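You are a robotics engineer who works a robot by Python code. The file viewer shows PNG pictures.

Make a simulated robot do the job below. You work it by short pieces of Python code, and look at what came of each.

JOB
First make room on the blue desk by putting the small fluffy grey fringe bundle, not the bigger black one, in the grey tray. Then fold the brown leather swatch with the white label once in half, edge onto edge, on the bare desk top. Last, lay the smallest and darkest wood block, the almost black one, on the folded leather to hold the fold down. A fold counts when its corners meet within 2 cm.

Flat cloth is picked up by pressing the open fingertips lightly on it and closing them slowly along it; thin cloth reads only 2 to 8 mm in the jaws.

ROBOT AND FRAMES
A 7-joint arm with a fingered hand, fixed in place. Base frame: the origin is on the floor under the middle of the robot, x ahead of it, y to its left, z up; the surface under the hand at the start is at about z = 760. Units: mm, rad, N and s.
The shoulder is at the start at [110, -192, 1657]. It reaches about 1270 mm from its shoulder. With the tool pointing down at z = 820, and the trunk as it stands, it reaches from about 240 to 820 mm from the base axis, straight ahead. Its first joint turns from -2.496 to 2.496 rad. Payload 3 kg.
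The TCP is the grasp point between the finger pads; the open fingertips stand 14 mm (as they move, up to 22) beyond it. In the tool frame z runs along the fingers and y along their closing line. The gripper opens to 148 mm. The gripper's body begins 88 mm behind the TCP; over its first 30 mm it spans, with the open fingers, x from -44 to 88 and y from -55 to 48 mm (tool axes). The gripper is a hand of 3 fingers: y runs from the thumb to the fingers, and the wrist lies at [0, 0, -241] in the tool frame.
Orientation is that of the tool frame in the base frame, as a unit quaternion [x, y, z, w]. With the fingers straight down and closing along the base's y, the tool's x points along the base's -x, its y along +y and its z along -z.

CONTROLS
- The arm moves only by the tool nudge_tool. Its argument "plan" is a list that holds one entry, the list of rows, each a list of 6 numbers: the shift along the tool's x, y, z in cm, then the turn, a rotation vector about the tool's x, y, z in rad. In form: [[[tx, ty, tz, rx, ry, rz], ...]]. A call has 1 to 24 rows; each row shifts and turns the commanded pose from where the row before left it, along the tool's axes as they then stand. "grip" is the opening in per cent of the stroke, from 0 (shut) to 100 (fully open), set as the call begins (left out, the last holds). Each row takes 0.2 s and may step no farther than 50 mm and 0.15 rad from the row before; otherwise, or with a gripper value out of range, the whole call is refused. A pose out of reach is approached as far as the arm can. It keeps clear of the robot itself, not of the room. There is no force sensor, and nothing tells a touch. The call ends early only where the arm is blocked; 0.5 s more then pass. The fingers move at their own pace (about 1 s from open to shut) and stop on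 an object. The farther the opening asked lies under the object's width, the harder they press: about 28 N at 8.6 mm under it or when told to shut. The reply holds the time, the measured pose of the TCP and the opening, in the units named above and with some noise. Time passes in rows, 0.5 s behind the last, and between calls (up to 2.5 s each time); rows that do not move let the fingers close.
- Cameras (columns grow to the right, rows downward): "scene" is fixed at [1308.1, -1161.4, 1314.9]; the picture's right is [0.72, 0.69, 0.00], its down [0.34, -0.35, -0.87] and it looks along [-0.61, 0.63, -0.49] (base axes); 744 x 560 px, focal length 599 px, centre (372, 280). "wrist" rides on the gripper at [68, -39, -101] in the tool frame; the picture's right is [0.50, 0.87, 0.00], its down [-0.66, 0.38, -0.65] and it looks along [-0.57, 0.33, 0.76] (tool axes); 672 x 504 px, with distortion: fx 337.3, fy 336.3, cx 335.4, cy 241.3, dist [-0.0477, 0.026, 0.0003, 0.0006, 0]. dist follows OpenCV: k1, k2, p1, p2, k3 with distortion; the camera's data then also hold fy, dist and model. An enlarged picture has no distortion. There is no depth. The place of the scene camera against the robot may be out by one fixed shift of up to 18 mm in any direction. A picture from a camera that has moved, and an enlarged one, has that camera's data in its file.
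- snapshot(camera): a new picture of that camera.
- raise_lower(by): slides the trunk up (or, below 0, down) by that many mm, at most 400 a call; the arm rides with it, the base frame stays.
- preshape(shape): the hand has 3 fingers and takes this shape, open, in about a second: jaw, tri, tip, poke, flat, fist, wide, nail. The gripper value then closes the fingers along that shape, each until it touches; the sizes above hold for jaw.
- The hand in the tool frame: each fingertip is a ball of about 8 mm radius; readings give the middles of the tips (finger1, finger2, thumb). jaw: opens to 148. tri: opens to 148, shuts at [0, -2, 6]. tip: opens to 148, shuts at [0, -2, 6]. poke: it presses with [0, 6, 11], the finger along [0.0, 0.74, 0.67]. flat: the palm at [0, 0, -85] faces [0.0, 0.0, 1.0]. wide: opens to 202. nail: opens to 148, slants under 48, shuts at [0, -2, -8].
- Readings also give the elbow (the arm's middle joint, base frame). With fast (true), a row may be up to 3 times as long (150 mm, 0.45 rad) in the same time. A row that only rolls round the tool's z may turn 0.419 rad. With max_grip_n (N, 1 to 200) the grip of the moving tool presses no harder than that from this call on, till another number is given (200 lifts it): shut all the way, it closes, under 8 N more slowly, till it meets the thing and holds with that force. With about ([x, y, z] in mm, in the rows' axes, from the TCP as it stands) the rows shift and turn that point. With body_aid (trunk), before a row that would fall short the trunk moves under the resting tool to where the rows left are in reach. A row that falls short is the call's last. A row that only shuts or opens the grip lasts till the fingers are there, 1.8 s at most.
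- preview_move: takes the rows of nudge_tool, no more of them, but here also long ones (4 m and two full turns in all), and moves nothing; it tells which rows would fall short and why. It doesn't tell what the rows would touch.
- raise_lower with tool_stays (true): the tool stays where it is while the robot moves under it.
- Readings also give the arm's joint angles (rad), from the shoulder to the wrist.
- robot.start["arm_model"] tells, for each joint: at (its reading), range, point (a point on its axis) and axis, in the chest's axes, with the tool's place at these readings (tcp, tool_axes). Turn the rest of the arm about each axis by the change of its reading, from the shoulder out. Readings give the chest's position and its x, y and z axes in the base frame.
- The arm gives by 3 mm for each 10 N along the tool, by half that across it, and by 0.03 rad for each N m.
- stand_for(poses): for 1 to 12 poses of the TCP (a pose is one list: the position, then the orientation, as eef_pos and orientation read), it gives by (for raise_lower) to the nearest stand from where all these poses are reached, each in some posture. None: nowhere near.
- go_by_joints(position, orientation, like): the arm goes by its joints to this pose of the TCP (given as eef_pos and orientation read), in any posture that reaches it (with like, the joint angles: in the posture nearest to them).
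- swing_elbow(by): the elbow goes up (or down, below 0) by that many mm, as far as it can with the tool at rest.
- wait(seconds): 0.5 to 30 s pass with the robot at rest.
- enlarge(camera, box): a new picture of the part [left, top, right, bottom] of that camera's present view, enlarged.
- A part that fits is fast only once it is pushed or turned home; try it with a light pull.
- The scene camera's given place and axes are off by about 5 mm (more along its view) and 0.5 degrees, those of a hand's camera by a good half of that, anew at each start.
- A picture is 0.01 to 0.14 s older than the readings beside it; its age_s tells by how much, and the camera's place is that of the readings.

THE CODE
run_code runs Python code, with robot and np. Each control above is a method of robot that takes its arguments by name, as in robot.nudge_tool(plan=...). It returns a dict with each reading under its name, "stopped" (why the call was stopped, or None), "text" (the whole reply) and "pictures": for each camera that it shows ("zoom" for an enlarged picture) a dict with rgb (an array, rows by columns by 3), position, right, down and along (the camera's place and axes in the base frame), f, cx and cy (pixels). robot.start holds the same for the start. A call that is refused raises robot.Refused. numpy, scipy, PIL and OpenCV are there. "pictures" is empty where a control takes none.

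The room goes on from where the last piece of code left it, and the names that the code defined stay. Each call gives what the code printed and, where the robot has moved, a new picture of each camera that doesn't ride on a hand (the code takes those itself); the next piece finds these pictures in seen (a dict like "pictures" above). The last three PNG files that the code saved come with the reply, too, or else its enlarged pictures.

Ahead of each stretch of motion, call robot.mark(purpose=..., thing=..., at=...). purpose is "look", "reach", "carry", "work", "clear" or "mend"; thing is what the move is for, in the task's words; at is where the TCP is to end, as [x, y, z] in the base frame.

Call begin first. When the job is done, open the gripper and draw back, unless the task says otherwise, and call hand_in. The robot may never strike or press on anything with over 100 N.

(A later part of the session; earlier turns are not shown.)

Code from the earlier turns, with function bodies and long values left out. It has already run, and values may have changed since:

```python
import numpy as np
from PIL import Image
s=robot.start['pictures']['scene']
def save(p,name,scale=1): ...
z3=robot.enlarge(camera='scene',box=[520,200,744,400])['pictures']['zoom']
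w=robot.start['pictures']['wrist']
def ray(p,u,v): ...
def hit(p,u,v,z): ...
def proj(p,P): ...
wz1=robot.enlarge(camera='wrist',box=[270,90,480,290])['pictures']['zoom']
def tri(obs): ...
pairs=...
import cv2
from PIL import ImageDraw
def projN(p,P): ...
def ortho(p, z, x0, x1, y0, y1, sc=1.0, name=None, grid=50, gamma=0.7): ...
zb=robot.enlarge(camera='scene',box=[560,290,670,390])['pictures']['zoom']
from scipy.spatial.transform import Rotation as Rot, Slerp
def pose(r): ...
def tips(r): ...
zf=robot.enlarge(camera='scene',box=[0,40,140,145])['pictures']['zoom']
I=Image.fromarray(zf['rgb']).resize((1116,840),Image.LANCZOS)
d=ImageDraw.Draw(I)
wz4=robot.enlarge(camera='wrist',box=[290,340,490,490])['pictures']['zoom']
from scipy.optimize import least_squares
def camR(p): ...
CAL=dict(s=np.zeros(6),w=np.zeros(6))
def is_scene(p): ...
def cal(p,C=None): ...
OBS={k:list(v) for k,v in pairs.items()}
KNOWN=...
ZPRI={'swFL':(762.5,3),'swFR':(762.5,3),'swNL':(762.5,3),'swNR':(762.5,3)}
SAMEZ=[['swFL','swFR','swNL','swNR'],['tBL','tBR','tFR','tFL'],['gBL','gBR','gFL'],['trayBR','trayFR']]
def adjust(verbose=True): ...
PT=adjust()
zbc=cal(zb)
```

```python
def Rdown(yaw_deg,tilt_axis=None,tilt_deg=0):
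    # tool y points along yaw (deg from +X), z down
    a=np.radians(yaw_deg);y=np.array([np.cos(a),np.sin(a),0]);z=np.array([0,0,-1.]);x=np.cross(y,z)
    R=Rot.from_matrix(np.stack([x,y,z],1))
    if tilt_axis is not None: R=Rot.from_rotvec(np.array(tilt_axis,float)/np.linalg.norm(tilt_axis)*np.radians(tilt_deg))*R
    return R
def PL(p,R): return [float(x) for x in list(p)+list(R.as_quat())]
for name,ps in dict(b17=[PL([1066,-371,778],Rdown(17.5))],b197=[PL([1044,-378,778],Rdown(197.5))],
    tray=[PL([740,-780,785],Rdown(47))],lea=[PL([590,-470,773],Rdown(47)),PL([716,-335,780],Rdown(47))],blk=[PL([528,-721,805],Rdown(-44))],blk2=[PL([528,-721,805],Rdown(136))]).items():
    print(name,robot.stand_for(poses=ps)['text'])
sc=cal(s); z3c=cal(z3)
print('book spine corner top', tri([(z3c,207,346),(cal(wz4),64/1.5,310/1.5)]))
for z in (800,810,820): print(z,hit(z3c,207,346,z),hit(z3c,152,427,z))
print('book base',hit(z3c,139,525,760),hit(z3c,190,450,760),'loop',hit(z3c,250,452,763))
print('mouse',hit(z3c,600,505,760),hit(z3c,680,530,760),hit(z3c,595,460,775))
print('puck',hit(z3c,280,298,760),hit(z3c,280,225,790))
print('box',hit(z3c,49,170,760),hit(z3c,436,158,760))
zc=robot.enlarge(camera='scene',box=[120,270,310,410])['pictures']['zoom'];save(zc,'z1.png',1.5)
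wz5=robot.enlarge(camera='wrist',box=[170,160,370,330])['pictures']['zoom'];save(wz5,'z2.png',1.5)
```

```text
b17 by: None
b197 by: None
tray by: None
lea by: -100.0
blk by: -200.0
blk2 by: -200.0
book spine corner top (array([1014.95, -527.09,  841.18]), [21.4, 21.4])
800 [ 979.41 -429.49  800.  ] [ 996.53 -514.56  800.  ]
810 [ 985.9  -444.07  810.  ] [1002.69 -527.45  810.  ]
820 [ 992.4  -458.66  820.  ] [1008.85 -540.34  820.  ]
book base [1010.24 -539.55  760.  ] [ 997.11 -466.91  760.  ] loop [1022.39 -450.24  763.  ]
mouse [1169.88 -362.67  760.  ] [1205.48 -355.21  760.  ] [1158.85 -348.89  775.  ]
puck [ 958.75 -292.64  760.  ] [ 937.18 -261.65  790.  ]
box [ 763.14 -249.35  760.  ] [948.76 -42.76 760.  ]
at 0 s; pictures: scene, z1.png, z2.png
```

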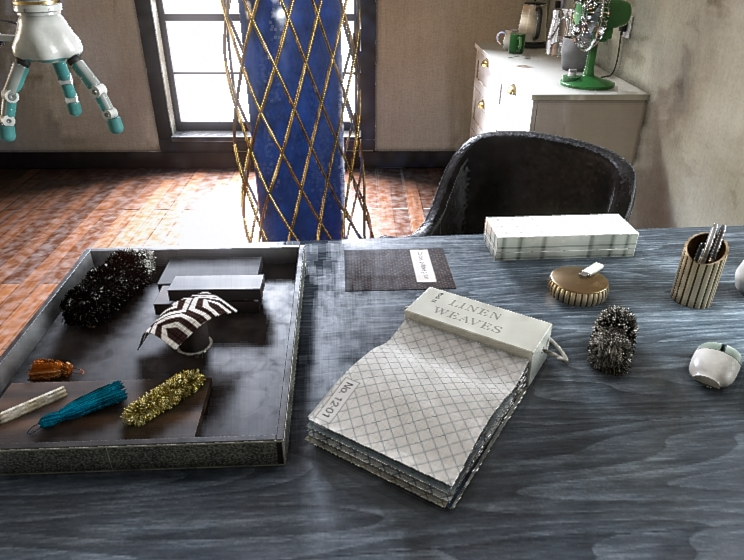

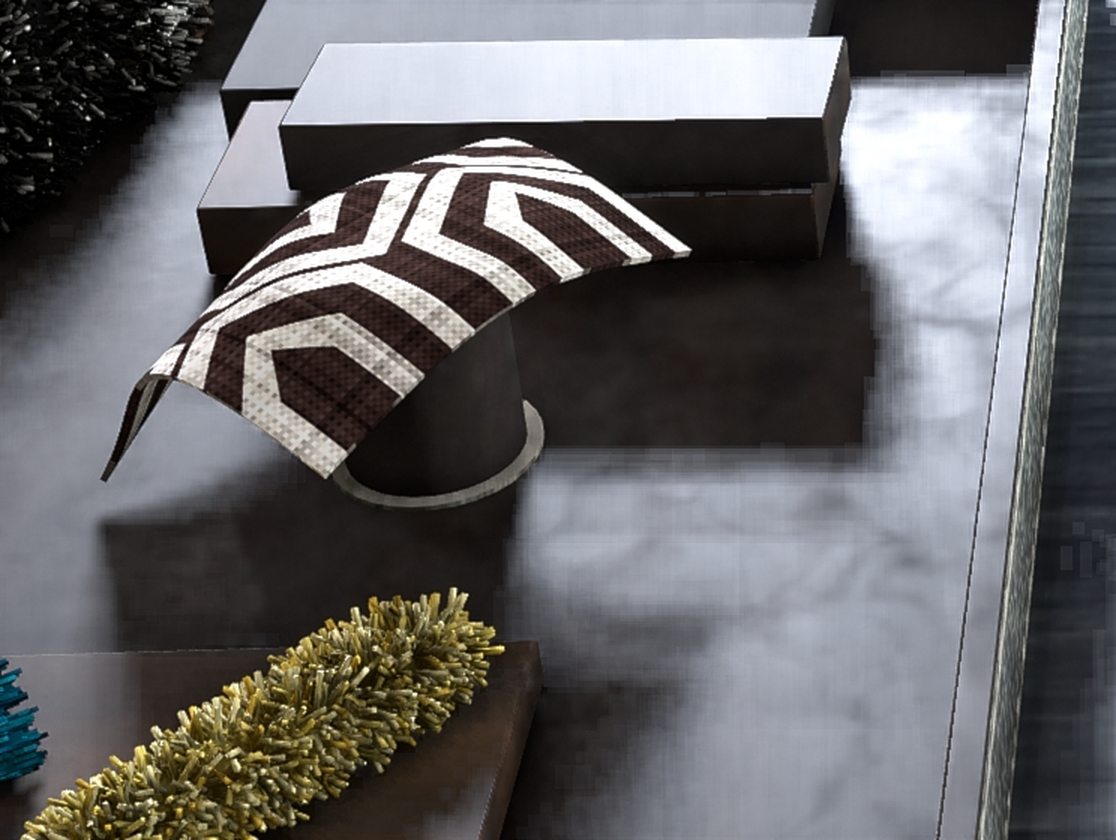

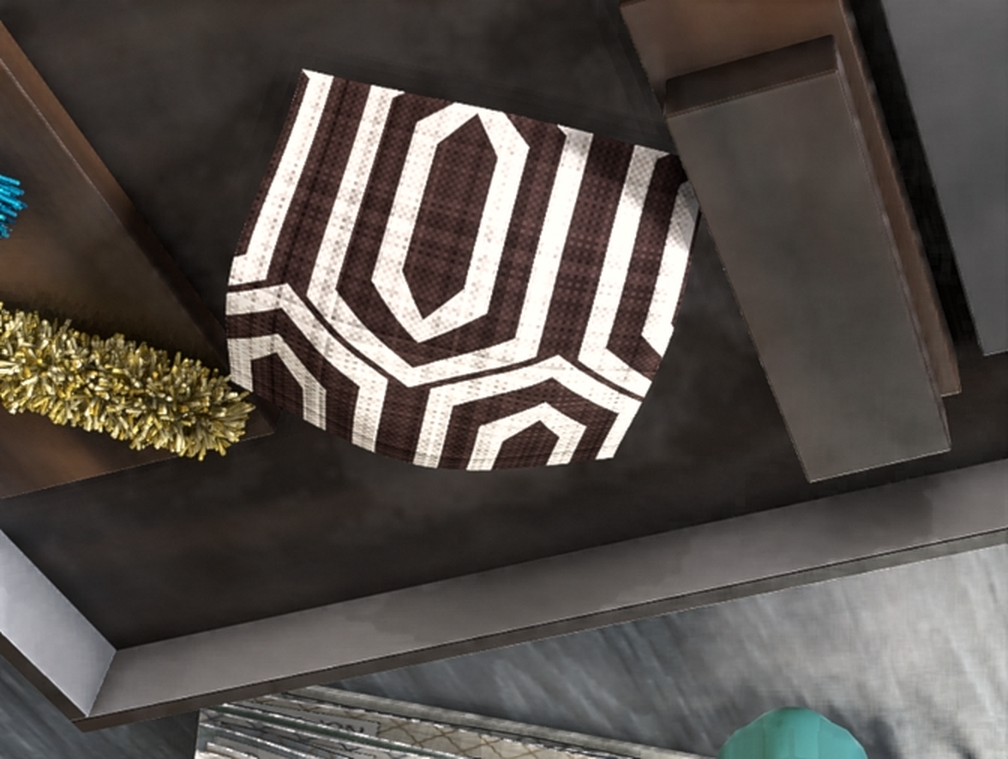

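```python
AM=robot.start['arm_model']
Q0=np.array(AM['at']);RNG=np.array(AM['range']);JP=np.array(AM['point']);JA=np.array(AM['axis'])
TCP0=np.array(AM['tcp']);TA=np.array(AM['tool_axes']).T
CH0=np.array(robot.start['chest position']);CA=np.array(robot.start['chest axes']).T
def fk(q,dz=0,full=False):
    R=np.eye(3);t=np.zeros(3);pts=[]
    for i in range(7):
        pts.append(R@JP[i]+t)
        Ri=Rot.from_rotvec(JA[i]*(q[i]-Q0[i])).as_matrix()
        t=R@(JP[i]-Ri@JP[i])+t;R=R@Ri
    p=CA@(R@TCP0+t)+CH0+[0,0,dz];Rt=Rot.from_matrix(CA@R@TA)
    if full: return p,Rt,[CA@x+CH0+[0,0,dz] for x in pts]
    return p,Rt
print(fk(Q0)[0],fk(Q0)[1].as_quat())
def ik(p,R,dz=0,q0=None,margin=0.01,reg=0.02):
    q0=Q0 if q0 is None else q0
    lo,hi=RNG[:,0]+margin,RNG[:,1]-margin
    q0=np.clip(q0,lo+1e-4,hi-1e-4);sc_=np.linalg.norm(JA,axis=1)
    def f(q):
        a,b=fk(q,dz);return np.r_[a-p,300*(b*R.inv()).as_rotvec(),reg*(q-q0)*sc_*10]
    o=least_squares(f,q0,bounds=(lo,hi));r=f(o.x)
    return o.x,np.linalg.norm(r[:3]),np.linalg.norm(r[3:6])/300
SH=np.array([110,-192.])
def Rlean(yaw,p,deg,dirn=None):
    d=np.array(p[:2])-SH if dirn is None else np.array([np.cos(np.radians(dirn)),np.sin(np.radians(dirn))])
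    d=d/np.linalg.norm(d)
    return Rdown(yaw,[d[1],-d[0],0],deg)   # fingers point outward along d
for dz in (-100,-200,-300,-400,-500):
    for t in (0,10,20,30):
        p=np.array([1062,-372,780.]);R=Rlean(17.5,p,t)
        q,e,er=ik(p,R,dz)
        p2=np.array([740,-780,785.]);R2=Rlean(47,p2,t)
        q2,e2,er2=ik(p2,R2,dz)
        print(dz,t,round(e,1),round(er,3),q,'|',round(e2,1),round(er2,3),q2)
zcc=cal(zc);wz5c=cal(wz5)
for n,a,b in [('clothFL',(104,480),(303,70)),('clothR',(690,252),(612,458)),('clothF',(330,477),(325,430)),('boardcorner',(538,642),(272,433))]:
    print(n,tri([(zcc,a[0]/1.5,a[1]/1.5),(wz5c,b[0]/1.5,b[1]/1.5)]))
print('inner floor corner',hit(wz5c,117/1.5,650/1.5,765),hit(cal(wz1),781/1.5,604/1.5,765))
print('stand',hit(zcc,440/1.5,508/1.5,766),hit(zcc,545/1.5,435/1.5,766))
```

```text
[ 354.43 -829.31 1070.45] [-0.  1. -0. -0.]
-100 0 184.5 0.37 [-0.12  0.3   0.21  0.19 -2.85  0.45  2.66] | 107.9 0.237 [ 0.43  0.29  0.21  0.19 -2.85  0.49  1.6 ]
-100 10 167.3 0.297 [-0.12  0.29  0.2   0.19 -2.85  0.41  2.66] | 87.4 0.173 [ 0.42  0.29  0.21  0.19 -2.85  0.44  1.59]
-100 20 151.9 0.229 [-0.12  0.29  0.2   0.19 -2.85  0.36  2.66] | 68.2 0.116 [ 0.42  0.28  0.21  0.19 -2.85  0.39  1.6 ]
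-100 30 138.8 0.165 [-0.12  0.28  0.2   0.19 -2.85  0.31  2.65] | 51.1 0.07 [ 0.41  0.27  0.21  0.19 -2.85  0.34  1.6 ]
-200 0 157.7 0.353 [-0.13  0.34  0.22  0.2  -2.85  0.49  2.65] | 83.9 0.205 [ 0.41  0.33  0.23  0.2  -2.85  0.54  1.58]
-200 10 138.1 0.282 [-0.13  0.33  0.22  0.19 -2.85  0.45  2.65] | 61.2 0.14 [ 0.4   0.33  0.24  0.2  -2.85  0.5   1.58]
-200 20 119.8 0.216 [-0.13  0.32  0.22  0.19 -2.85  0.41  2.64] | 39.2 0.081 [ 0.39  0.32  0.24  0.2  -2.85  0.45  1.58]
-200 30 103.2 0.156 [-0.13  0.32  0.22  0.19 -2.85  0.36  2.64] | 18.3 0.033 [ 0.38  0.31  0.24  0.19 -2.85  0.4   1.59]
-300 0 141.1 0.345 [-0.14  0.37  0.24  0.2  -2.85  0.54  2.64] | 70.6 0.186 [ 0.39  0.37  0.26  0.21 -2.85  0.6   1.58]
-300 10 119.6 0.275 [-0.14  0.37  0.24  0.2  -2.85  0.5   2.63] | 46.8 0.119 [ 0.38  0.36  0.27  0.21 -2.85  0.56  1.57]
-300 20 99.1 0.208 [-0.15  0.36  0.24  0.2  -2.85  0.45  2.63] | 23.4 0.057 [ 0.36  0.36  0.28  0.21 -2.85  0.52  1.57]
-300 30 79.7 0.148 [-0.15  0.36  0.24  0.19 -2.85  0.41  2.62] | 0.6 0.001 [ 0.33  0.35  0.29  0.21 -2.85  0.47  1.58]
-400 0 134.0 0.35 [-0.14  0.41  0.25  0.21 -2.85  0.59  2.64] | 67.0 0.187 [ 0.38  0.41  0.28  0.23 -2.85  0.66  1.58]
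-400 10 111.3 0.28 [-0.15  0.4   0.25  0.21 -2.85  0.55  2.63] | 42.8 0.119 [ 0.35  0.4   0.29  0.23 -2.85  0.62  1.57]
-400 20 89.3 0.212 [-0.16  0.4   0.26  0.21 -2.85  0.5   2.62] | 19.2 0.052 [ 0.32  0.39  0.31  0.23 -2.85  0.58  1.57]
-400 30 68.1 0.15 [-0.17  0.39  0.26  0.2  -2.85  0.46  2.61] | 0.0 0.0 [ 0.23  0.37  0.38  0.23 -2.79  0.54  1.58]
-500 0 135.4 0.373 [-0.13  0.45  0.25  0.22 -2.85  0.63  2.64] | 64.9 0.246 [ 0.35  0.46  0.3   0.21 -2.85  0.67  1.54]
-500 10 112.0 0.303 [-0.15  0.44  0.26  0.22 -2.85  0.59  2.62] | 46.9 0.147 [ 0.34  0.44  0.31  0.24 -2.85  0.67  1.56]
-500 20 89.2 0.234 [-0.17  0.44  0.27  0.22 -2.85  0.55  2.61] | 24.8 0.074 [ 0.3   0.43  0.33  0.25 -2.85  0.64  1.56]
-500 30 67.1 0.169 [-0.19  0.43  0.28  0.21 -2.85  0.5   2.6 ] | 2.4 0.007 [ 0.25  0.42  0.37  0.25 -2.85  0.6   1.57]
clothFL (array([ 557.01, -883.84,  773.03]), [0.7, 0.7])
clothR (array([ 623.46, -747.19,  809.19]), [0.8, 0.8])
clothF (array([ 647.62, -849.82,  813.39]), [15.5, 15.5])
boardcorner (array([ 699.97, -847.56,  780.94]), [0.0, 0.0])
inner floor corner [ 876.1  -865.25  765.  ] [ 511.16 -526.63  765.  ]
stand [ 619.   -826.05  766.  ] [ 610.85 -789.92  766.  ]
at 0 s; pictures: none, as the robot has not moved
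```

```python
import time
NRM=np.linalg.norm(JA,axis=1);UA=JA/NRM[:,None]
def rodr(a,th):
    K=np.array([[0,-a[2],a[1]],[a[2],0,-a[0]],[-a[1],a[0],0]]);return np.eye(3)+np.sin(th)*K+(1-np.cos(th))*K@K
def fkJ(q,dz=0):
    R=np.eye(3);t=np.zeros(3);pts=[];axs=[]
    for i in range(7):
        pts.append(R@JP[i]+t);axs.append(R@JA[i])
        Ri=rodr(UA[i],NRM[i]*(q[i]-Q0[i]));t=R@(JP[i]-Ri@JP[i])+t;R=R@Ri
    p=R@TCP0+t;axs=np.array(axs);pts=np.array(pts)
    J=np.vstack([CA@np.cross(axs,p-pts).T,CA@axs.T])
    return CA@p+CH0+[0,0,dz]+OFF,CA@R@TA,J,pts@CA.T+CH0+[0,0,dz]
OFF=np.array([2.5,-3.7,-4.2])
def ik(p,R,dz=0,q0=None,margin=0.01,it=60):
    q=(Q0 if q0 is None else np.array(q0)).copy();lo,hi=RNG[:,0]+margin/NRM,RNG[:,1]-margin/NRM
    q=np.clip(q,lo,hi);Rm=R.as_matrix();W=np.array([1,1,1,300,300,300.])
    for k in range(it):
        a,b,J,_=fkJ(q,dz);e=np.r_[p-a,Rot.from_matrix(Rm@b.T).as_rotvec()]*W
        if np.linalg.norm(e)<0.2:break
        Jw=J*W[:,None]/NRM;free=np.ones(7,bool)
        for _ in range(4):
            Jf=Jw*free;dq=Jf.T@np.linalg.solve(Jf@Jf.T+np.eye(6)*(25+np.linalg.norm(e)*8),e)
            bad=((q<=lo+1e-9)&(dq<0))|((q>=hi-1e-9)&(dq>0))
            if not (bad&free).any():break
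            free&=~bad
        dq*=min(1,0.3/max(abs(dq).max(),1e-9));q=np.clip(q+dq/NRM,lo,hi)
    return q,np.linalg.norm(e[:3]),np.linalg.norm(e[3:])/300
rng=np.random.default_rng(0)
def ikm(p,R,dz,n=10):
    out=[ik(p,R,dz,rng.uniform(RNG[:,0],RNG[:,1])*[.3,1,.5,1,1,1,1]) for _ in range(n)]
    return min(out,key=lambda o:o[1]+300*o[2])
t0=time.time()
for dz in (-200,-300,-400,-500):
    for t in (0,15,30,45):
        p=np.array([1062,-372,780.]);R=Rlean(17.5,p,t)
        q,e,er=ikm(p,R,dz)
        p2=np.array([740,-780,785.]);R2=Rlean(47,p2,t)
        q2,e2,er2=ikm(p2,R2,dz)
        print(dz,t,round(e,1),round(er,3),q,'|',round(e2,1),round(er2,3),q2)
print(time.time()-t0)
for t in (10,20,30,40,50):
    p=[1062,-372,780.];p2=[740,-780,785.]
    print(t,robot.stand_for(poses=[PL(p,Rlean(17.5,p,t))])['text'],robot.stand_for(poses=[PL(p,Rlean(197.5,p,t))])['text'],robot.stand_for(poses=[PL(p2,Rlean(47,p2,t))])['text'])
```

```text
-200 0 160.5 0.305 [-0.05  0.38  0.1  -0.12  0.13 -0.12 -0.53] | 88.1 0.149 [ 0.51  0.37  0.1  -0.11  0.14 -0.18 -1.61]
-200 15 131.6 0.196 [-0.02  0.32  0.09 -0.01  0.1  -0.15 -0.47] | 51.9 0.062 [ 0.55  0.32  0.08 -0.02  0.11 -0.19 -1.56]
-200 30 103.3 0.115 [-0.03  0.35  0.08 -0.1   0.12 -0.   -0.51] | 14.5 0.011 [ 0.54  0.3   0.08 -0.01  0.12 -0.11 -1.57]
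-200 45 78.8 0.057 [-0.02  0.28  0.09 -0.    0.04  0.   -0.4 ] | 0.0 0.0 [ 0.29  0.24  0.2   0.04  0.58 -0.05 -1.81]
-300 0 147.2 0.282 [-0.06  0.41  0.11 -0.11  0.11 -0.17 -0.53] | 75.3 0.123 [ 0.55  0.37  0.09 -0.01  0.09 -0.31 -1.57]
-300 15 112.5 0.183 [-0.02  0.35  0.09 -0.01  0.09 -0.2  -0.48] | 36.2 0.037 [ 0.55  0.36  0.09 -0.02  0.1  -0.24 -1.57]
-300 30 81.5 0.097 [-0.04  0.39  0.1  -0.1   0.11 -0.05 -0.52] | 0.0 0.0 [ 0.39  0.32  0.18  0.02  0.28 -0.19 -1.66]
-300 45 51.4 0.04 [-0.02  0.33  0.09 -0.01  0.08 -0.04 -0.47] | 0.0 0.0 [ 0.72  0.26 -0.02  0.13 -0.11 -0.17 -1.45]
-400 0 141.8 0.283 [-0.05  0.44  0.11 -0.09  0.08 -0.23 -0.52] | 69.5 0.122 [ 0.51  0.46  0.12 -0.12  0.07 -0.26 -1.61]
-400 15 102.8 0.185 [-0.02  0.39  0.09 -0.    0.07 -0.24 -0.49] | 29.7 0.03 [ 0.51  0.46  0.12 -0.11  0.08 -0.21 -1.6 ]
-400 30 71.1 0.089 [-0.03  0.4   0.1  -0.03  0.08 -0.16 -0.49] | 0.0 0.0 [ 0.26  0.36  0.28  0.03  0.35 -0.25 -1.71]
-400 45 37.4 0.028 [-0.03  0.38  0.1  -0.03  0.08 -0.08 -0.49] | 0.0 0.0 [ 0.25  0.27  0.46  0.38 -2.56  0.53  1.87]
-500 0 140.9 0.298 [-0.03  0.44  0.1  -0.    0.06 -0.33 -0.5 ] | 72.1 0.138 [ 0.53  0.45  0.11 -0.    0.05 -0.4  -1.58]
-500 15 107.0 0.187 [-0.03  0.44  0.1  -0.02  0.06 -0.27 -0.5 ] | 32.3 0.044 [ 0.53  0.45  0.1  -0.    0.05 -0.34 -1.58]
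-500 30 68.6 0.099 [-0.06  0.48  0.12 -0.12  0.06 -0.12 -0.52] | 0.0 0.0 [ 0.54  0.41  0.11  0.06  0.07 -0.31 -1.56]
-500 45 33.3 0.026 [-0.05  0.47  0.11 -0.11  0.07 -0.06 -0.52] | 0.0 0.0 [ 1.1   0.37 -0.39  0.31  2.66  0.54  1.58]
17.00580883026123
10 by: None by: None by: -600.0
20 by: None by: None by: -400.0
30 by: -600.0 by: -600.0 by: -300.0
40 by: -600.0 by: -600.0 by: -300.0
50 by: -500.0 by: -500.0 by: -300.0
at 0 s; pictures: scene
```

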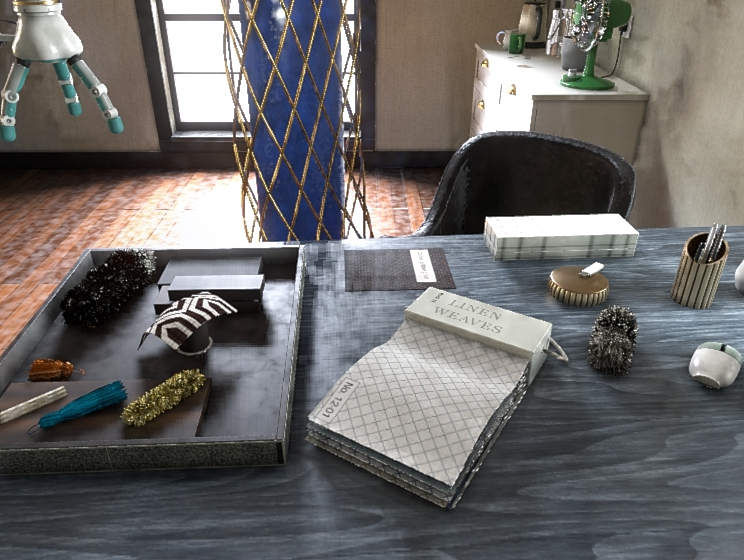

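```python
# chain model: hinge groups
L=79.6
def build():
    H=[]  # (joint idx, point, unit axis) at start readings
    H.append((0,JP[0],UA[0]))
    d=UA[0].copy();a=np.linalg.norm(np.array([0,0,83.7]))
    # j2
    def group(j,n,dirin,last):
        dirs=[rodr(UA[j],Q0[j]*k)@dirin for k in range(n+1)]
        pts=[last]
        for k in range(n-1,0,-1): pts.insert(0,pts[0]-L*dirs[k])
        for p in pts:H.append((j,p,UA[j]))
        return dirs[n],pts
    d,p=group(1,3,d,JP[1]);print(p[0]-JP[0])
    d2,p=group(2,2,d,JP[2]);print(p[0]-JP[1]-L*d)
    d3,p=group(3,4,d2,JP[3]);print(p[0]-JP[2]-L*d2, d3,UA[4])
    H.append((4,JP[4],UA[4]))
    d4,p=group(5,3,d3,JP[5]);print(p[0]-JP[4],np.cross(p[0]-JP[4],d3),d4)
    H.append((6,JP[6],UA[6]))
    return H
HH=build()
def fkJ(q,dz=0):
    R=np.eye(3);t=np.zeros(3);pts=[];axs=[]
    for j,P,A in HH:
        pts.append(R@P+t);axs.append(R@A)
        Ri=rodr(A,q[j]-Q0[j]);t=R@(P-Ri@P)+t;R=R@Ri
    p=R@TCP0+t;axs=np.array(axs);pts=np.array(pts)
    Jh=np.vstack([CA@np.cross(axs,p-pts).T,CA@axs.T]);J=np.zeros((6,7))
    for k,(j,_,_) in enumerate(HH):J[:,j]+=Jh[:,k]
    return CA@p+CH0+[0,0,dz]+OFF,CA@R@TA,J,pts@CA.T+CH0+[0,0,dz]
qs=np.array([0,0.45,0.05,0.0,0.1,-0.3,-0.5])
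for dz in (-300,-350,-400,-450,-500,-600):
    row=[]
    for t in (20,24,28,32,36,40):
        p=np.array([1062,-372,780.]);R=Rlean(17.5,p,t)
        q,e,er=ik(p,R,dz,qs,it=150)
        row.append((t,round(e+300*er)))
    print(dz,row,q,fkJ(q,dz)[3][:,2].round())
```

```text
[ -0.    -0.26 -84.91]
[0.02 0.04 0.13]
[ 0.    0.21 -0.08] [ 0.45 -0.77  0.45] [ 0.45 -0.77  0.45]
[ 30.68 -52.17  30.2 ] [-0.02  0.02  0.05] [ 0. -0. -1.]
-300 [(20, 37), (24, 20), (28, 1), (32, 0), (36, 0), (40, 0)] [-0.33  0.41  0.35  0.07  0.34 -0.29 -0.68] [1357. 1272. 1199. 1144. 1117. 1092. 1071. 1055. 1044. 1038. 1037. 1036.
 1013.  969.  923.]
-350 [(20, 28), (24, 9), (28, 0), (32, 0), (36, 0), (40, 0)] [-0.42  0.43  0.41  0.06  0.35 -0.31 -0.72] [1307. 1222. 1150. 1098. 1076. 1056. 1040. 1030. 1025. 1024. 1028. 1032.
 1011.  969.  923.]
-400 [(20, 23), (24, 2), (28, 0), (32, 0), (36, 0), (40, 0)] [-0.48  0.46  0.45  0.06  0.31 -0.33 -0.74] [1257. 1172. 1101. 1052. 1037. 1023. 1013. 1008. 1008. 1012. 1020. 1028.
 1010.  969.  923.]
-450 [(20, 24), (24, 0), (28, 0), (32, 0), (36, 0), (40, 0)] [-0.51  0.49  0.47  0.05  0.25 -0.35 -0.76] [1207. 1122. 1052. 1008. 1000.  993.  988.  988.  992. 1001. 1013. 1024.
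 1009.  969.  923.]
-500 [(20, 22), (24, 0), (28, 0), (32, 0), (36, 0), (40, 0)] [-0.53  0.52  0.48  0.05  0.18 -0.37 -0.77] [1157. 1072. 1003.  964.  964.  964.  964.  968.  977.  989. 1006. 1020.
 1008.  969.  923.]
-600 [(20, 36), (24, 13), (28, 0), (32, 0), (36, 0), (40, 0)] [-0.5   0.59  0.46  0.05  0.02 -0.41 -0.77] [1057.  972.  906.  875.  891.  904.  913.  927.  944.  965.  990. 1012.
 1005.  969.  923.]
at 0 s; pictures: none, as the robot has not moved
```

```python
U=np.array([0.682,0.731,0]);U/=np.linalg.norm(U);V=np.array([U[1],-U[0],0]);YU=np.degrees(np.arctan2(U[1],U[0]))
def uv(u,v,z): return U*u+V*v+np.array([0,0,z])
def touv(p): return np.array([p@U,p@V,p[2]])
for k in PT: print(k,touv(PT[k]))
tests={'bundle':([1062,-372,790],Rlean(17.5,[1062,-372],26)),
'pre':([1030,-366,890],Rlean(17.5,[1062,-372],26)),
'tray':(uv(-85,1120,795),Rot.from_euler('z',29.5,degrees=True)*Rlean(17.5,[1062,-372],26)),
'leaL':(uv(55,752,773),Rdown(YU)),'leaMid':(uv(140,752,860),Rlean(YU,None,-20,YU)),'leaR':(uv(243,752,780),Rlean(YU,None,-45,YU)),'leaR0':(uv(243,752,780),Rdown(YU)),
'leaRup':(uv(280,752,900),Rlean(YU,None,-30,YU)),
'blk':([528,-721,805],Rdown(YU-90)),'blkup':([528,-721,900],Rdown(YU-90)),'put':(uv(195,752,785),Rdown(YU)),'putup':(uv(195,752,930),Rdown(YU))}
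for dz in (-400,-350,-300):
    print(dz)
    for n,(p,R) in tests.items():
        best=min([ik(np.array(p,float),R,dz,q0,it=120) for q0 in ([0,0.45,0.05,0.0,0.1,-0.3,-0.5],[-0.3,0.4,0.4,0.2,0.5,-0.4,-1],[0.5,0.2,0.0,0.4,0.0,-0.6,-1.5])],key=lambda o:round(o[1]+300*o[2]))
        print('  ',n,round(best[1]+300*best[2],1),best[0],fkJ(best[0],dz)[3][:,2].min().round())
w4=cal(wz4)
print('lamp',hit(w4,830/1.5,520/1.5,760),'kbd',hit(w4,0,570/1.5,765),'comp',hit(w4,520/1.5,580/1.5,760))
for z in (750,800,850):print('chair',z,hit(sc,530,133,z),hit(sc,440,190,z))
```

```text
swFL [ 44.1  672.35 761.93]
swNL [ 43.71 832.04 761.85]
swNR [242.74 832.24 761.92]
swFR [243.2  672.21 762.  ]
tBL [-241.03  852.43  811.65]
tBR [-93.04 854.93 811.62]
tFR [-92.86 904.46 812.02]
tFL [-241.59  901.42  811.9 ]
gBL [-279.02  743.44  787.03]
gBR [-109.97  743.41  787.15]
gFL [-278.11  837.18  787.16]
mBL [-266.23  846.71  789.38]
mFL [-266.65  906.95  789.4 ]
trayBR [-30.99 724.31 801.62]
trayFR [ -30.77 1236.44  801.73]
-400
   bundle 0.0 [-0.05  0.54  0.16  0.    0.03 -0.39 -0.59] 957.0
   pre 0.1 [-0.38  0.6   0.38  0.   -0.05 -0.43 -0.71] 1057.0
   tray 11.2 [ 0.81  0.55  0.08 -0.01  0.44 -0.5  -1.8 ] 961.0
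   leaL 79.1 [ 0.5   0.19  0.62  0.55  1.67 -0.68 -0.58] 879.0
   leaMid 105.4 [ 0.41  0.24 -0.62  0.47 -1.92 -0.68 -1.92] 896.0
   leaR 0.1 [-0.69  0.64  0.48 -0.15 -0.92 -0.57 -0.85] 912.0
   leaR0 92.7 [ 0.    0.2   0.62  0.47  1.46 -0.68 -0.46] 882.0
   leaRup 0.1 [-0.95  0.64  0.6   0.01 -0.84 -0.65 -1.24] 1061.0
   blk 66.7 [-0.03  0.64  0.62 -0.03 -0.38 -0.56 -0.45] 989.0
   blkup 53.3 [-0.08  0.62  0.62  0.08 -0.33 -0.68 -0.53] 1081.0
   put 92.7 [ 0.15  0.2   0.62  0.5   1.55 -0.68 -0.45] 881.0
   putup 128.1 [-0.73  0.64  0.62  0.06 -0.5  -0.68 -1.5 ] 1086.0
-350
   bundle 0.1 [ 0.06  0.51  0.09  0.    0.03 -0.36 -0.54] 957.0
   pre 0.0 [-0.38  0.57  0.39  0.    0.01 -0.41 -0.71] 1057.0
   tray 16.3 [ 0.77  0.53  0.11 -0.01  0.45 -0.48 -1.84] 963.0
   leaL 55.6 [ 0.41  0.17  0.62  0.52  1.55 -0.68 -0.63] 920.0
   leaMid 83.5 [ 0.47  0.22 -0.62  0.45 -1.83 -0.68 -1.85] 937.0
   leaR 0.2 [-0.38  0.64  0.27 -0.23 -0.77 -0.52 -0.64] 912.0
   leaR0 64.6 [-0.09  0.18  0.62  0.44  1.36 -0.68 -0.51] 924.0
   leaRup 0.1 [-0.95  0.64  0.62 -0.02 -0.81 -0.61 -1.16] 1061.0
   blk 63.3 [ 0.01  0.64  0.62 -0.07 -0.37 -0.5  -0.42] 985.0
   blkup 64.0 [-0.06  0.64  0.62  0.01 -0.38 -0.61 -0.48] 1088.0
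   put 66.5 [ 0.53  0.18 -0.62  0.47 -1.45 -0.68 -1.72] 923.0
   putup 130.7 [-0.69  0.64  0.62  0.04 -0.45 -0.68 -1.49] 1121.0
-300
   bundle 8.5 [ 0.27  0.5  -0.06 -0.   -0.03 -0.34 -0.45] 958.0
   pre 0.0 [-0.37  0.54  0.38  0.    0.07 -0.39 -0.71] 1057.0
   tray 24.3 [ 1.04  0.49 -0.08  0.01  0.43 -0.45 -1.76] 966.0
   leaL 28.3 [ 0.31  0.14  0.62  0.49  1.45 -0.68 -0.69] 948.0
   leaMid 60.8 [ 0.54  0.2  -0.62  0.43 -1.75 -0.68 -1.77] 978.0
   leaR 0.2 [-0.35  0.6   0.24 -0.21 -0.69 -0.51 -0.65] 912.0
   leaR0 32.5 [-0.2   0.17  0.62  0.4   1.27 -0.68 -0.58] 952.0
   leaRup 0.0 [-0.91  0.64  0.61 -0.06 -0.8  -0.57 -1.07] 1061.0
   blk 43.2 [ 0.32  0.21  0.62  0.33  1.1  -0.68  0.15] 972.0
   blkup 66.7 [-0.03  0.64  0.62 -0.03 -0.38 -0.56 -0.45] 1083.0
   put 36.7 [-0.04  0.16  0.62  0.44  1.35 -0.68 -0.57] 956.0
   putup 114.3 [ 0.23  0.22  0.62  0.52  1.64 -0.68 -0.4 ] 990.0
lamp [1180.21  127.99  760.  ] kbd [1540.51 -333.99  765.  ] comp [1386.38   15.94  760.  ]
chair 750 [321.62 613.37 750.  ] [432.81  -4.77 750.  ]
chair 800 [410.71 452.64 800.  ] [ 511.83 -109.54  800.  ]
chair 850 [499.8  291.91 850.  ] [ 590.85 -214.31  850.  ]
at 0 s; pictures: none, as the robot has not moved
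```

```python
RB=Rlean(17.5,None,27,-22)
RT=Rot.from_euler('z',29.5,degrees=True)*RB
for n,p,R in [('grasp',[1064,-372,795],RB),('pre',[1045,-366,905],RB),('tray',uv(-75,1130,800),RT),('trayup',uv(-75,1130,890),RT),('mid',[920,-600,920],Rot.from_euler('z',15,degrees=True)*RB)]:
    q,e,er=ik(np.array(p,float),R,-400,qs,it=200);print(n,round(e,1),round(er,3),q,fkJ(q,-400)[3][:,2].min().round())
    if n=='pre': qpre=q
    print(robot.stand_for(poses=[PL(p,R)])['text'])
CMD=[np.array(robot.start['eef_pos'],float),Rot.from_quat(robot.start['orientation'])]
def rows_from(poses,start=None):
    p0,R0=start or CMD;rows=[]
    for p,R in poses:
        rows.append([float(x) for x in np.r_[R0.inv().apply(np.array(p)-p0)/10,(R0.inv()*R).as_rotvec()]]);p0,R0=np.array(p,float),R
    return rows
print(robot.preview_move(plan=[rows_from([([1045,-366,1305],RB)])])['text'])
```

```text
grasp 0.0 0.0 [-0.08  0.54  0.16  0.   -0.09 -0.38 -0.52] 960.0
by: -500.0
pre 0.0 0.0 [-0.3   0.59  0.3   0.   -0.16 -0.43 -0.62] 1070.0
by: -500.0
tray 0.2 0.0 [ 0.62  0.55  0.2  -0.    0.4  -0.48 -1.86] 965.0
by: -500.0
trayup 0.0 0.0 [ 0.61  0.59  0.2  -0.01  0.35 -0.51 -1.82] 1055.0
by: -400.0
mid 0.1 0.0 [-0.19  0.63  0.49  0.    0.04 -0.46 -1.37] 1083.0
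by: -400.0
would fall short: row 1 (row 1: joint 3, 6 at its end (1 is at the shoulder); short by 805.0 mm and 1.239 rad; another posture of the arm reaches the last pose; with body_aid the robot looks for a place from which the rows are in reach)
fingertips at the last pose, as now bent (base frame): [[1065.0, -287.0, 1296.0], [1099.0, -419.0, 1337.0], [974.0, -394.0, 1274.0]]
at 0 s; pictures: scene
```

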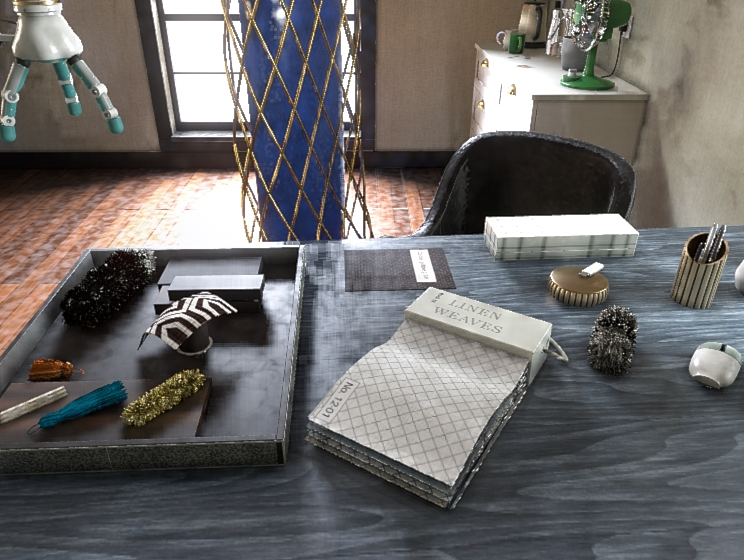

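```python
def show(r,keys=('eef_pos','orientation','gripper_width','fingertips','joint angles','stopped','time_s')):
    print({k:r.get(k) for k in keys})
robot.mark(purpose='reach',thing='small fluffy grey fringe bundle',at=[1064,-372,795])
r=robot.go_by_joints(position=[1045,-366,1305],orientation=[float(x) for x in RB.as_quat()],like=[float(x) for x in qpre])
print(r['text'])
print(fkJ(np.array(r['joint angles']),0)[0])
```

```text
time_s: 11.1
eef_pos: [1044.1, -365.9, 1304.0]
orientation: [0.574, 0.785, 0.057, 0.226]
gripper_width: 148.3
shape: jaw
fingertips: [[70.8, 41.1, 6.0], [-71.3, 40.8, 6.2], [-1.1, -81.9, 5.8]]
joint angles: [-0.209, 0.661, 0.257, -0.11, -0.272, -0.342, -0.536]
elbow: [674.1, -249.7, 1619.3]
trunk travel left (down, up): [-775.0, 115.0]
chest position: [3.4, -3.1, 1576.4]
chest axes: [[1.0, 0.0, -0.0025], [0.0, 1.0, 0.0014], [0.0025, -0.0014, 1.0]]
[1043.56 -369.42 1297.27]
at 11 s; pictures: scene
```

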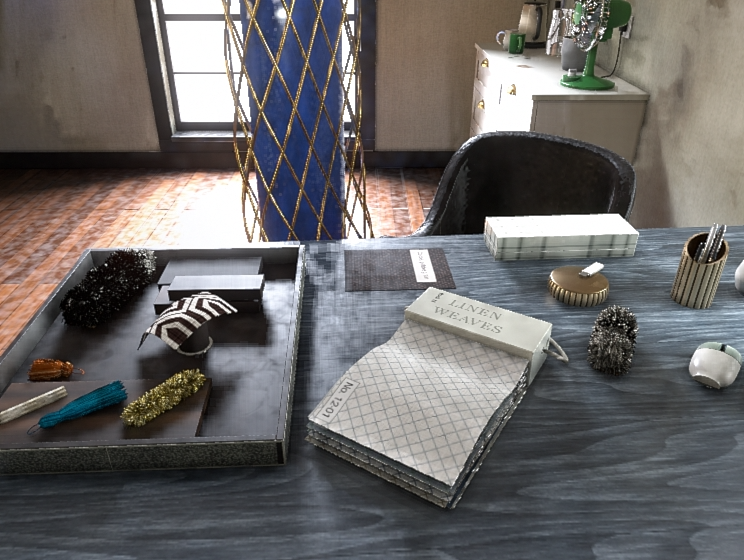

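```python
wA=robot.snapshot(camera='wrist')['pictures']['wrist'];save(wA,'w.png',1.5)
print(proj(cal(wA),[1055,-375,790]))
```

```text
[ 251.94 -221.36]
at 11 s; pictures: w.png
```

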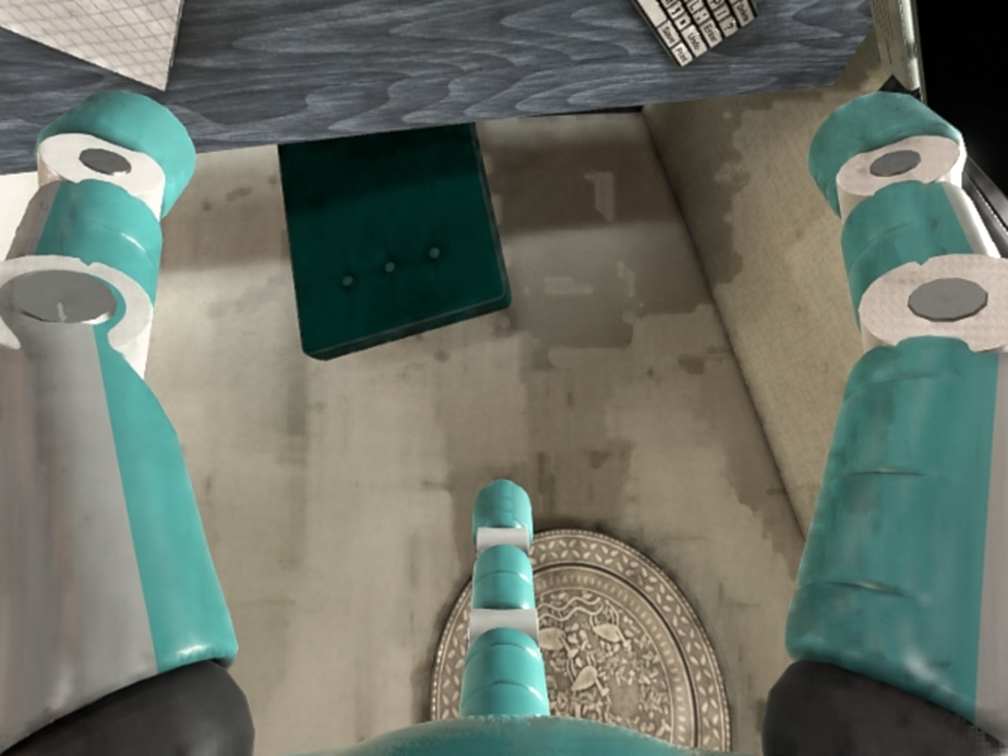

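```python
r=robot.raise_lower(by=-400)
print(r['text'])
wB=robot.snapshot(camera='wrist')['pictures']['wrist'];save(wB,'w.png',1.5)
zB=robot.enlarge(camera='scene',box=[500,130,744,400])['pictures']['zoom']
def overlay(p,pts,name,scale=1.5,rad=8):
    q=cal(p);I=Image.fromarray(np.asarray(p['rgb']).astype(np.uint8));I=I.resize((int(I.width*scale),int(I.height*scale)),Image.LANCZOS);d=ImageDraw.Draw(I)
    for t in pts:
        t=np.array(t,float);u,v=proj(q,t)*scale;rr=rad*q['f']/((t-q['position'])@q['along'])*scale
        d.ellipse([u-rr,v-rr,u+rr,v+rr],outline='red')
    I.save(name)
overlay(zB,tips(r),'z1.png')
rB=r
```

```text
time_s: 16.7
eef_pos: [1045.0, -366.2, 906.3]
orientation: [0.574, 0.785, 0.057, 0.226]
gripper_width: 148.3
shape: jaw
fingertips: [[70.8, 41.1, 6.0], [-71.3, 40.8, 6.2], [-1.1, -81.9, 5.8]]
joint angles: [-0.22, 0.656, 0.262, -0.101, -0.264, -0.349, -0.545]
elbow: [672.5, -246.5, 1215.5]
trunk travel left (down, up): [-379.0, 511.0]
chest position: [2.6, -1.5, 1177.1]
chest axes: [[1.0, 0.0, -0.0025], [0.0, 1.0, 0.0015], [0.0025, -0.0015, 1.0]]
at 17 s; pictures: scene, w.png, z1.png
```

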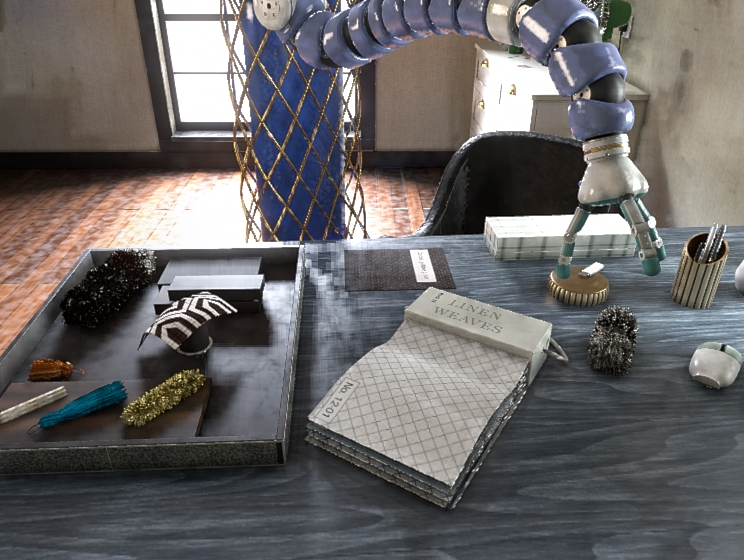

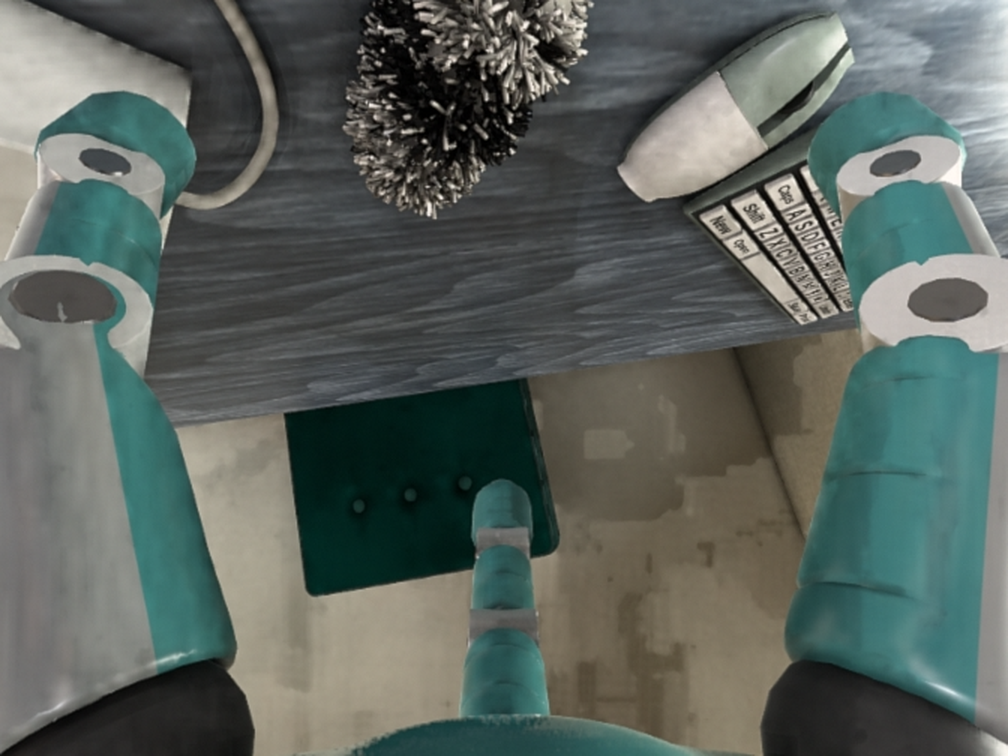

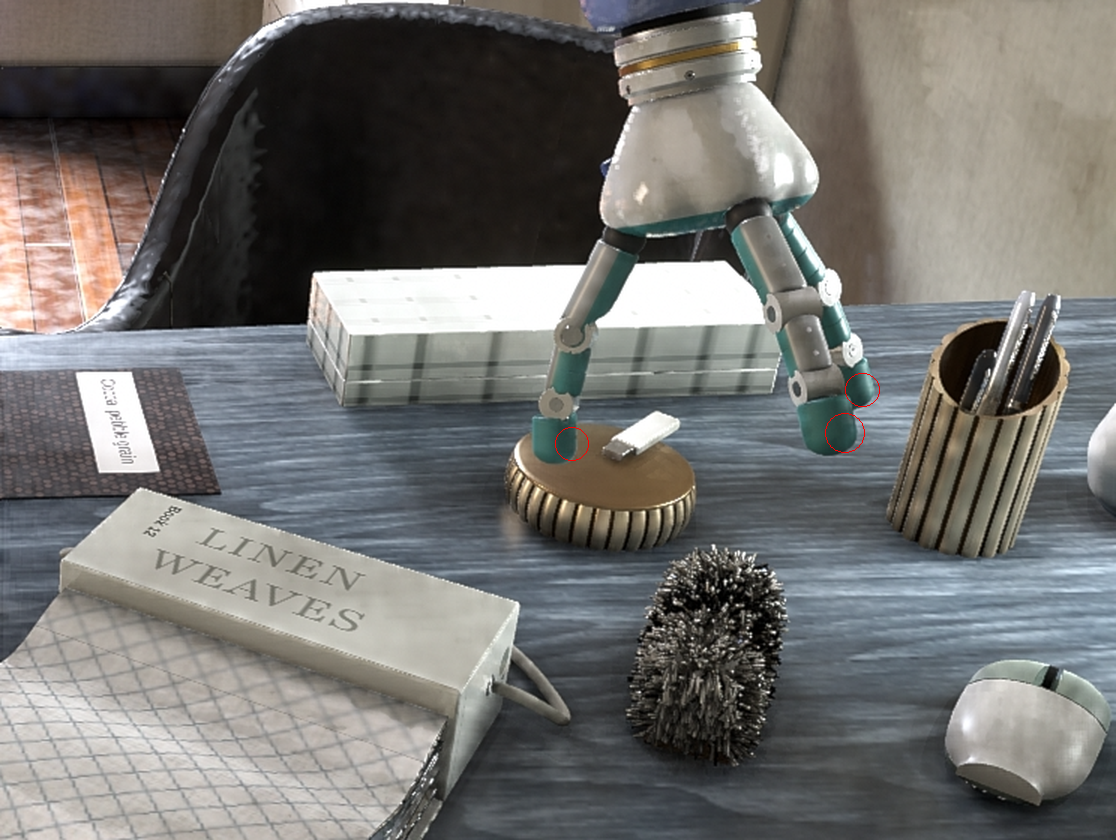

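```python
T=tips(rB)
KNOWN+= [(zB,554/1.5,443/1.5,T[2]),(zB,829/1.5,434/1.5,T[1])]
OBS['bookc']=[(zB,519/1.5,603/1.5),(wB,191/1.5,69/1.5)]
OBS['mouseL']=[(zB,958/1.5,767/1.5),(wB,616/1.5,167/1.5)]
PT=adjust()
zbc=cal(zb);wBc=cal(wB)
print('near base corners',hit(zbc,315/1.3,570/1.3,760),hit(zbc,515/1.3,625/1.3,760))
# visual hull check: draw a candidate box in both views
def boxpts(c,ang,l,wd,z0,z1):
    a=np.radians(ang);e=np.array([np.cos(a),np.sin(a),0]);n=np.array([-e[1],e[0],0]);c=np.array([c[0],c[1],0.])
    return [c+e*i*l/2+n*j*wd/2+[0,0,z] for z in (z0,z1) for i,j in ((1,1),(1,-1),(-1,-1),(-1,1))]
def drawbox(p,B,name,scale=1.5):
    q=cal(p);I=Image.fromarray(np.asarray(p['rgb']).astype(np.uint8));I=I.resize((int(I.width*scale),int(I.height*scale)),Image.LANCZOS);d=ImageDraw.Draw(I)
    P=[tuple(proj(q,b)*scale) for b in B]
    for i in range(4):
        d.line([P[i],P[(i+1)%4]],fill='yellow');d.line([P[4+i],P[4+(i+1)%4]],fill='red');d.line([P[i],P[4+i]],fill='cyan')
    I.save(name)
B=boxpts((1058,-374),107.5,115,55,760,805)
drawbox(zb,B,'z1.png',1.3);drawbox(wB,B,'z2.png');drawbox(wz4,B,'z3.png')
```

```text
cost 11.13895545952991 s [ 1.48 13.17 -0.04] [ 0.    0.18 -0.15] w [1.29 4.07 0.62] [0.01 0.09 0.03]
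swFL [ 524.32 -423.49  761.52] [0.1, 0.1]
swNL [ 641.73 -533.6   761.43] [0.2, 0.2]
swNR [ 778.58 -387.33  761.53] [0.9, 0.9]
swFR [ 661.04 -276.94  761.61] [0.0, 0.0]
tBL [ 461.13 -757.07  811.04] [0.4, 0.4]
tBR [ 564.77 -649.79  811.06] [0.5, 0.5]
tFR [ 601.44 -683.76  811.45] [0.6, 0.6]
tFL [ 496.91 -791.23  811.29] [0.1, 0.1]
gBL [ 354.51 -709.99  786.19] [0.7, 0.7]
gBR [ 470.84 -585.44  786.36] [0.5, 0.5]
gFL [ 424.33 -773.88  786.32] [0.2, 0.2]
mBL [ 439.56 -771.66  788.44] [0.3, 0.3]
mFL [ 483.75 -813.49  788.45] [0.5, 0.5]
trayBR [ 511.03 -514.33  801.28] [0.9, 0.9]
trayFR [ 888.82 -866.61  801.38] [0.6, 0.6]
bookc [ 986.49 -427.13  799.34] [0.8, 0.8]
mouseL [1175.75 -362.56  766.49] [0.8, 0.8]
near base corners [1060.8 -435.1  760. ] [1097.38 -423.99  760.  ]
at 17 s; pictures: z1.png, z2.png, z3.png
```

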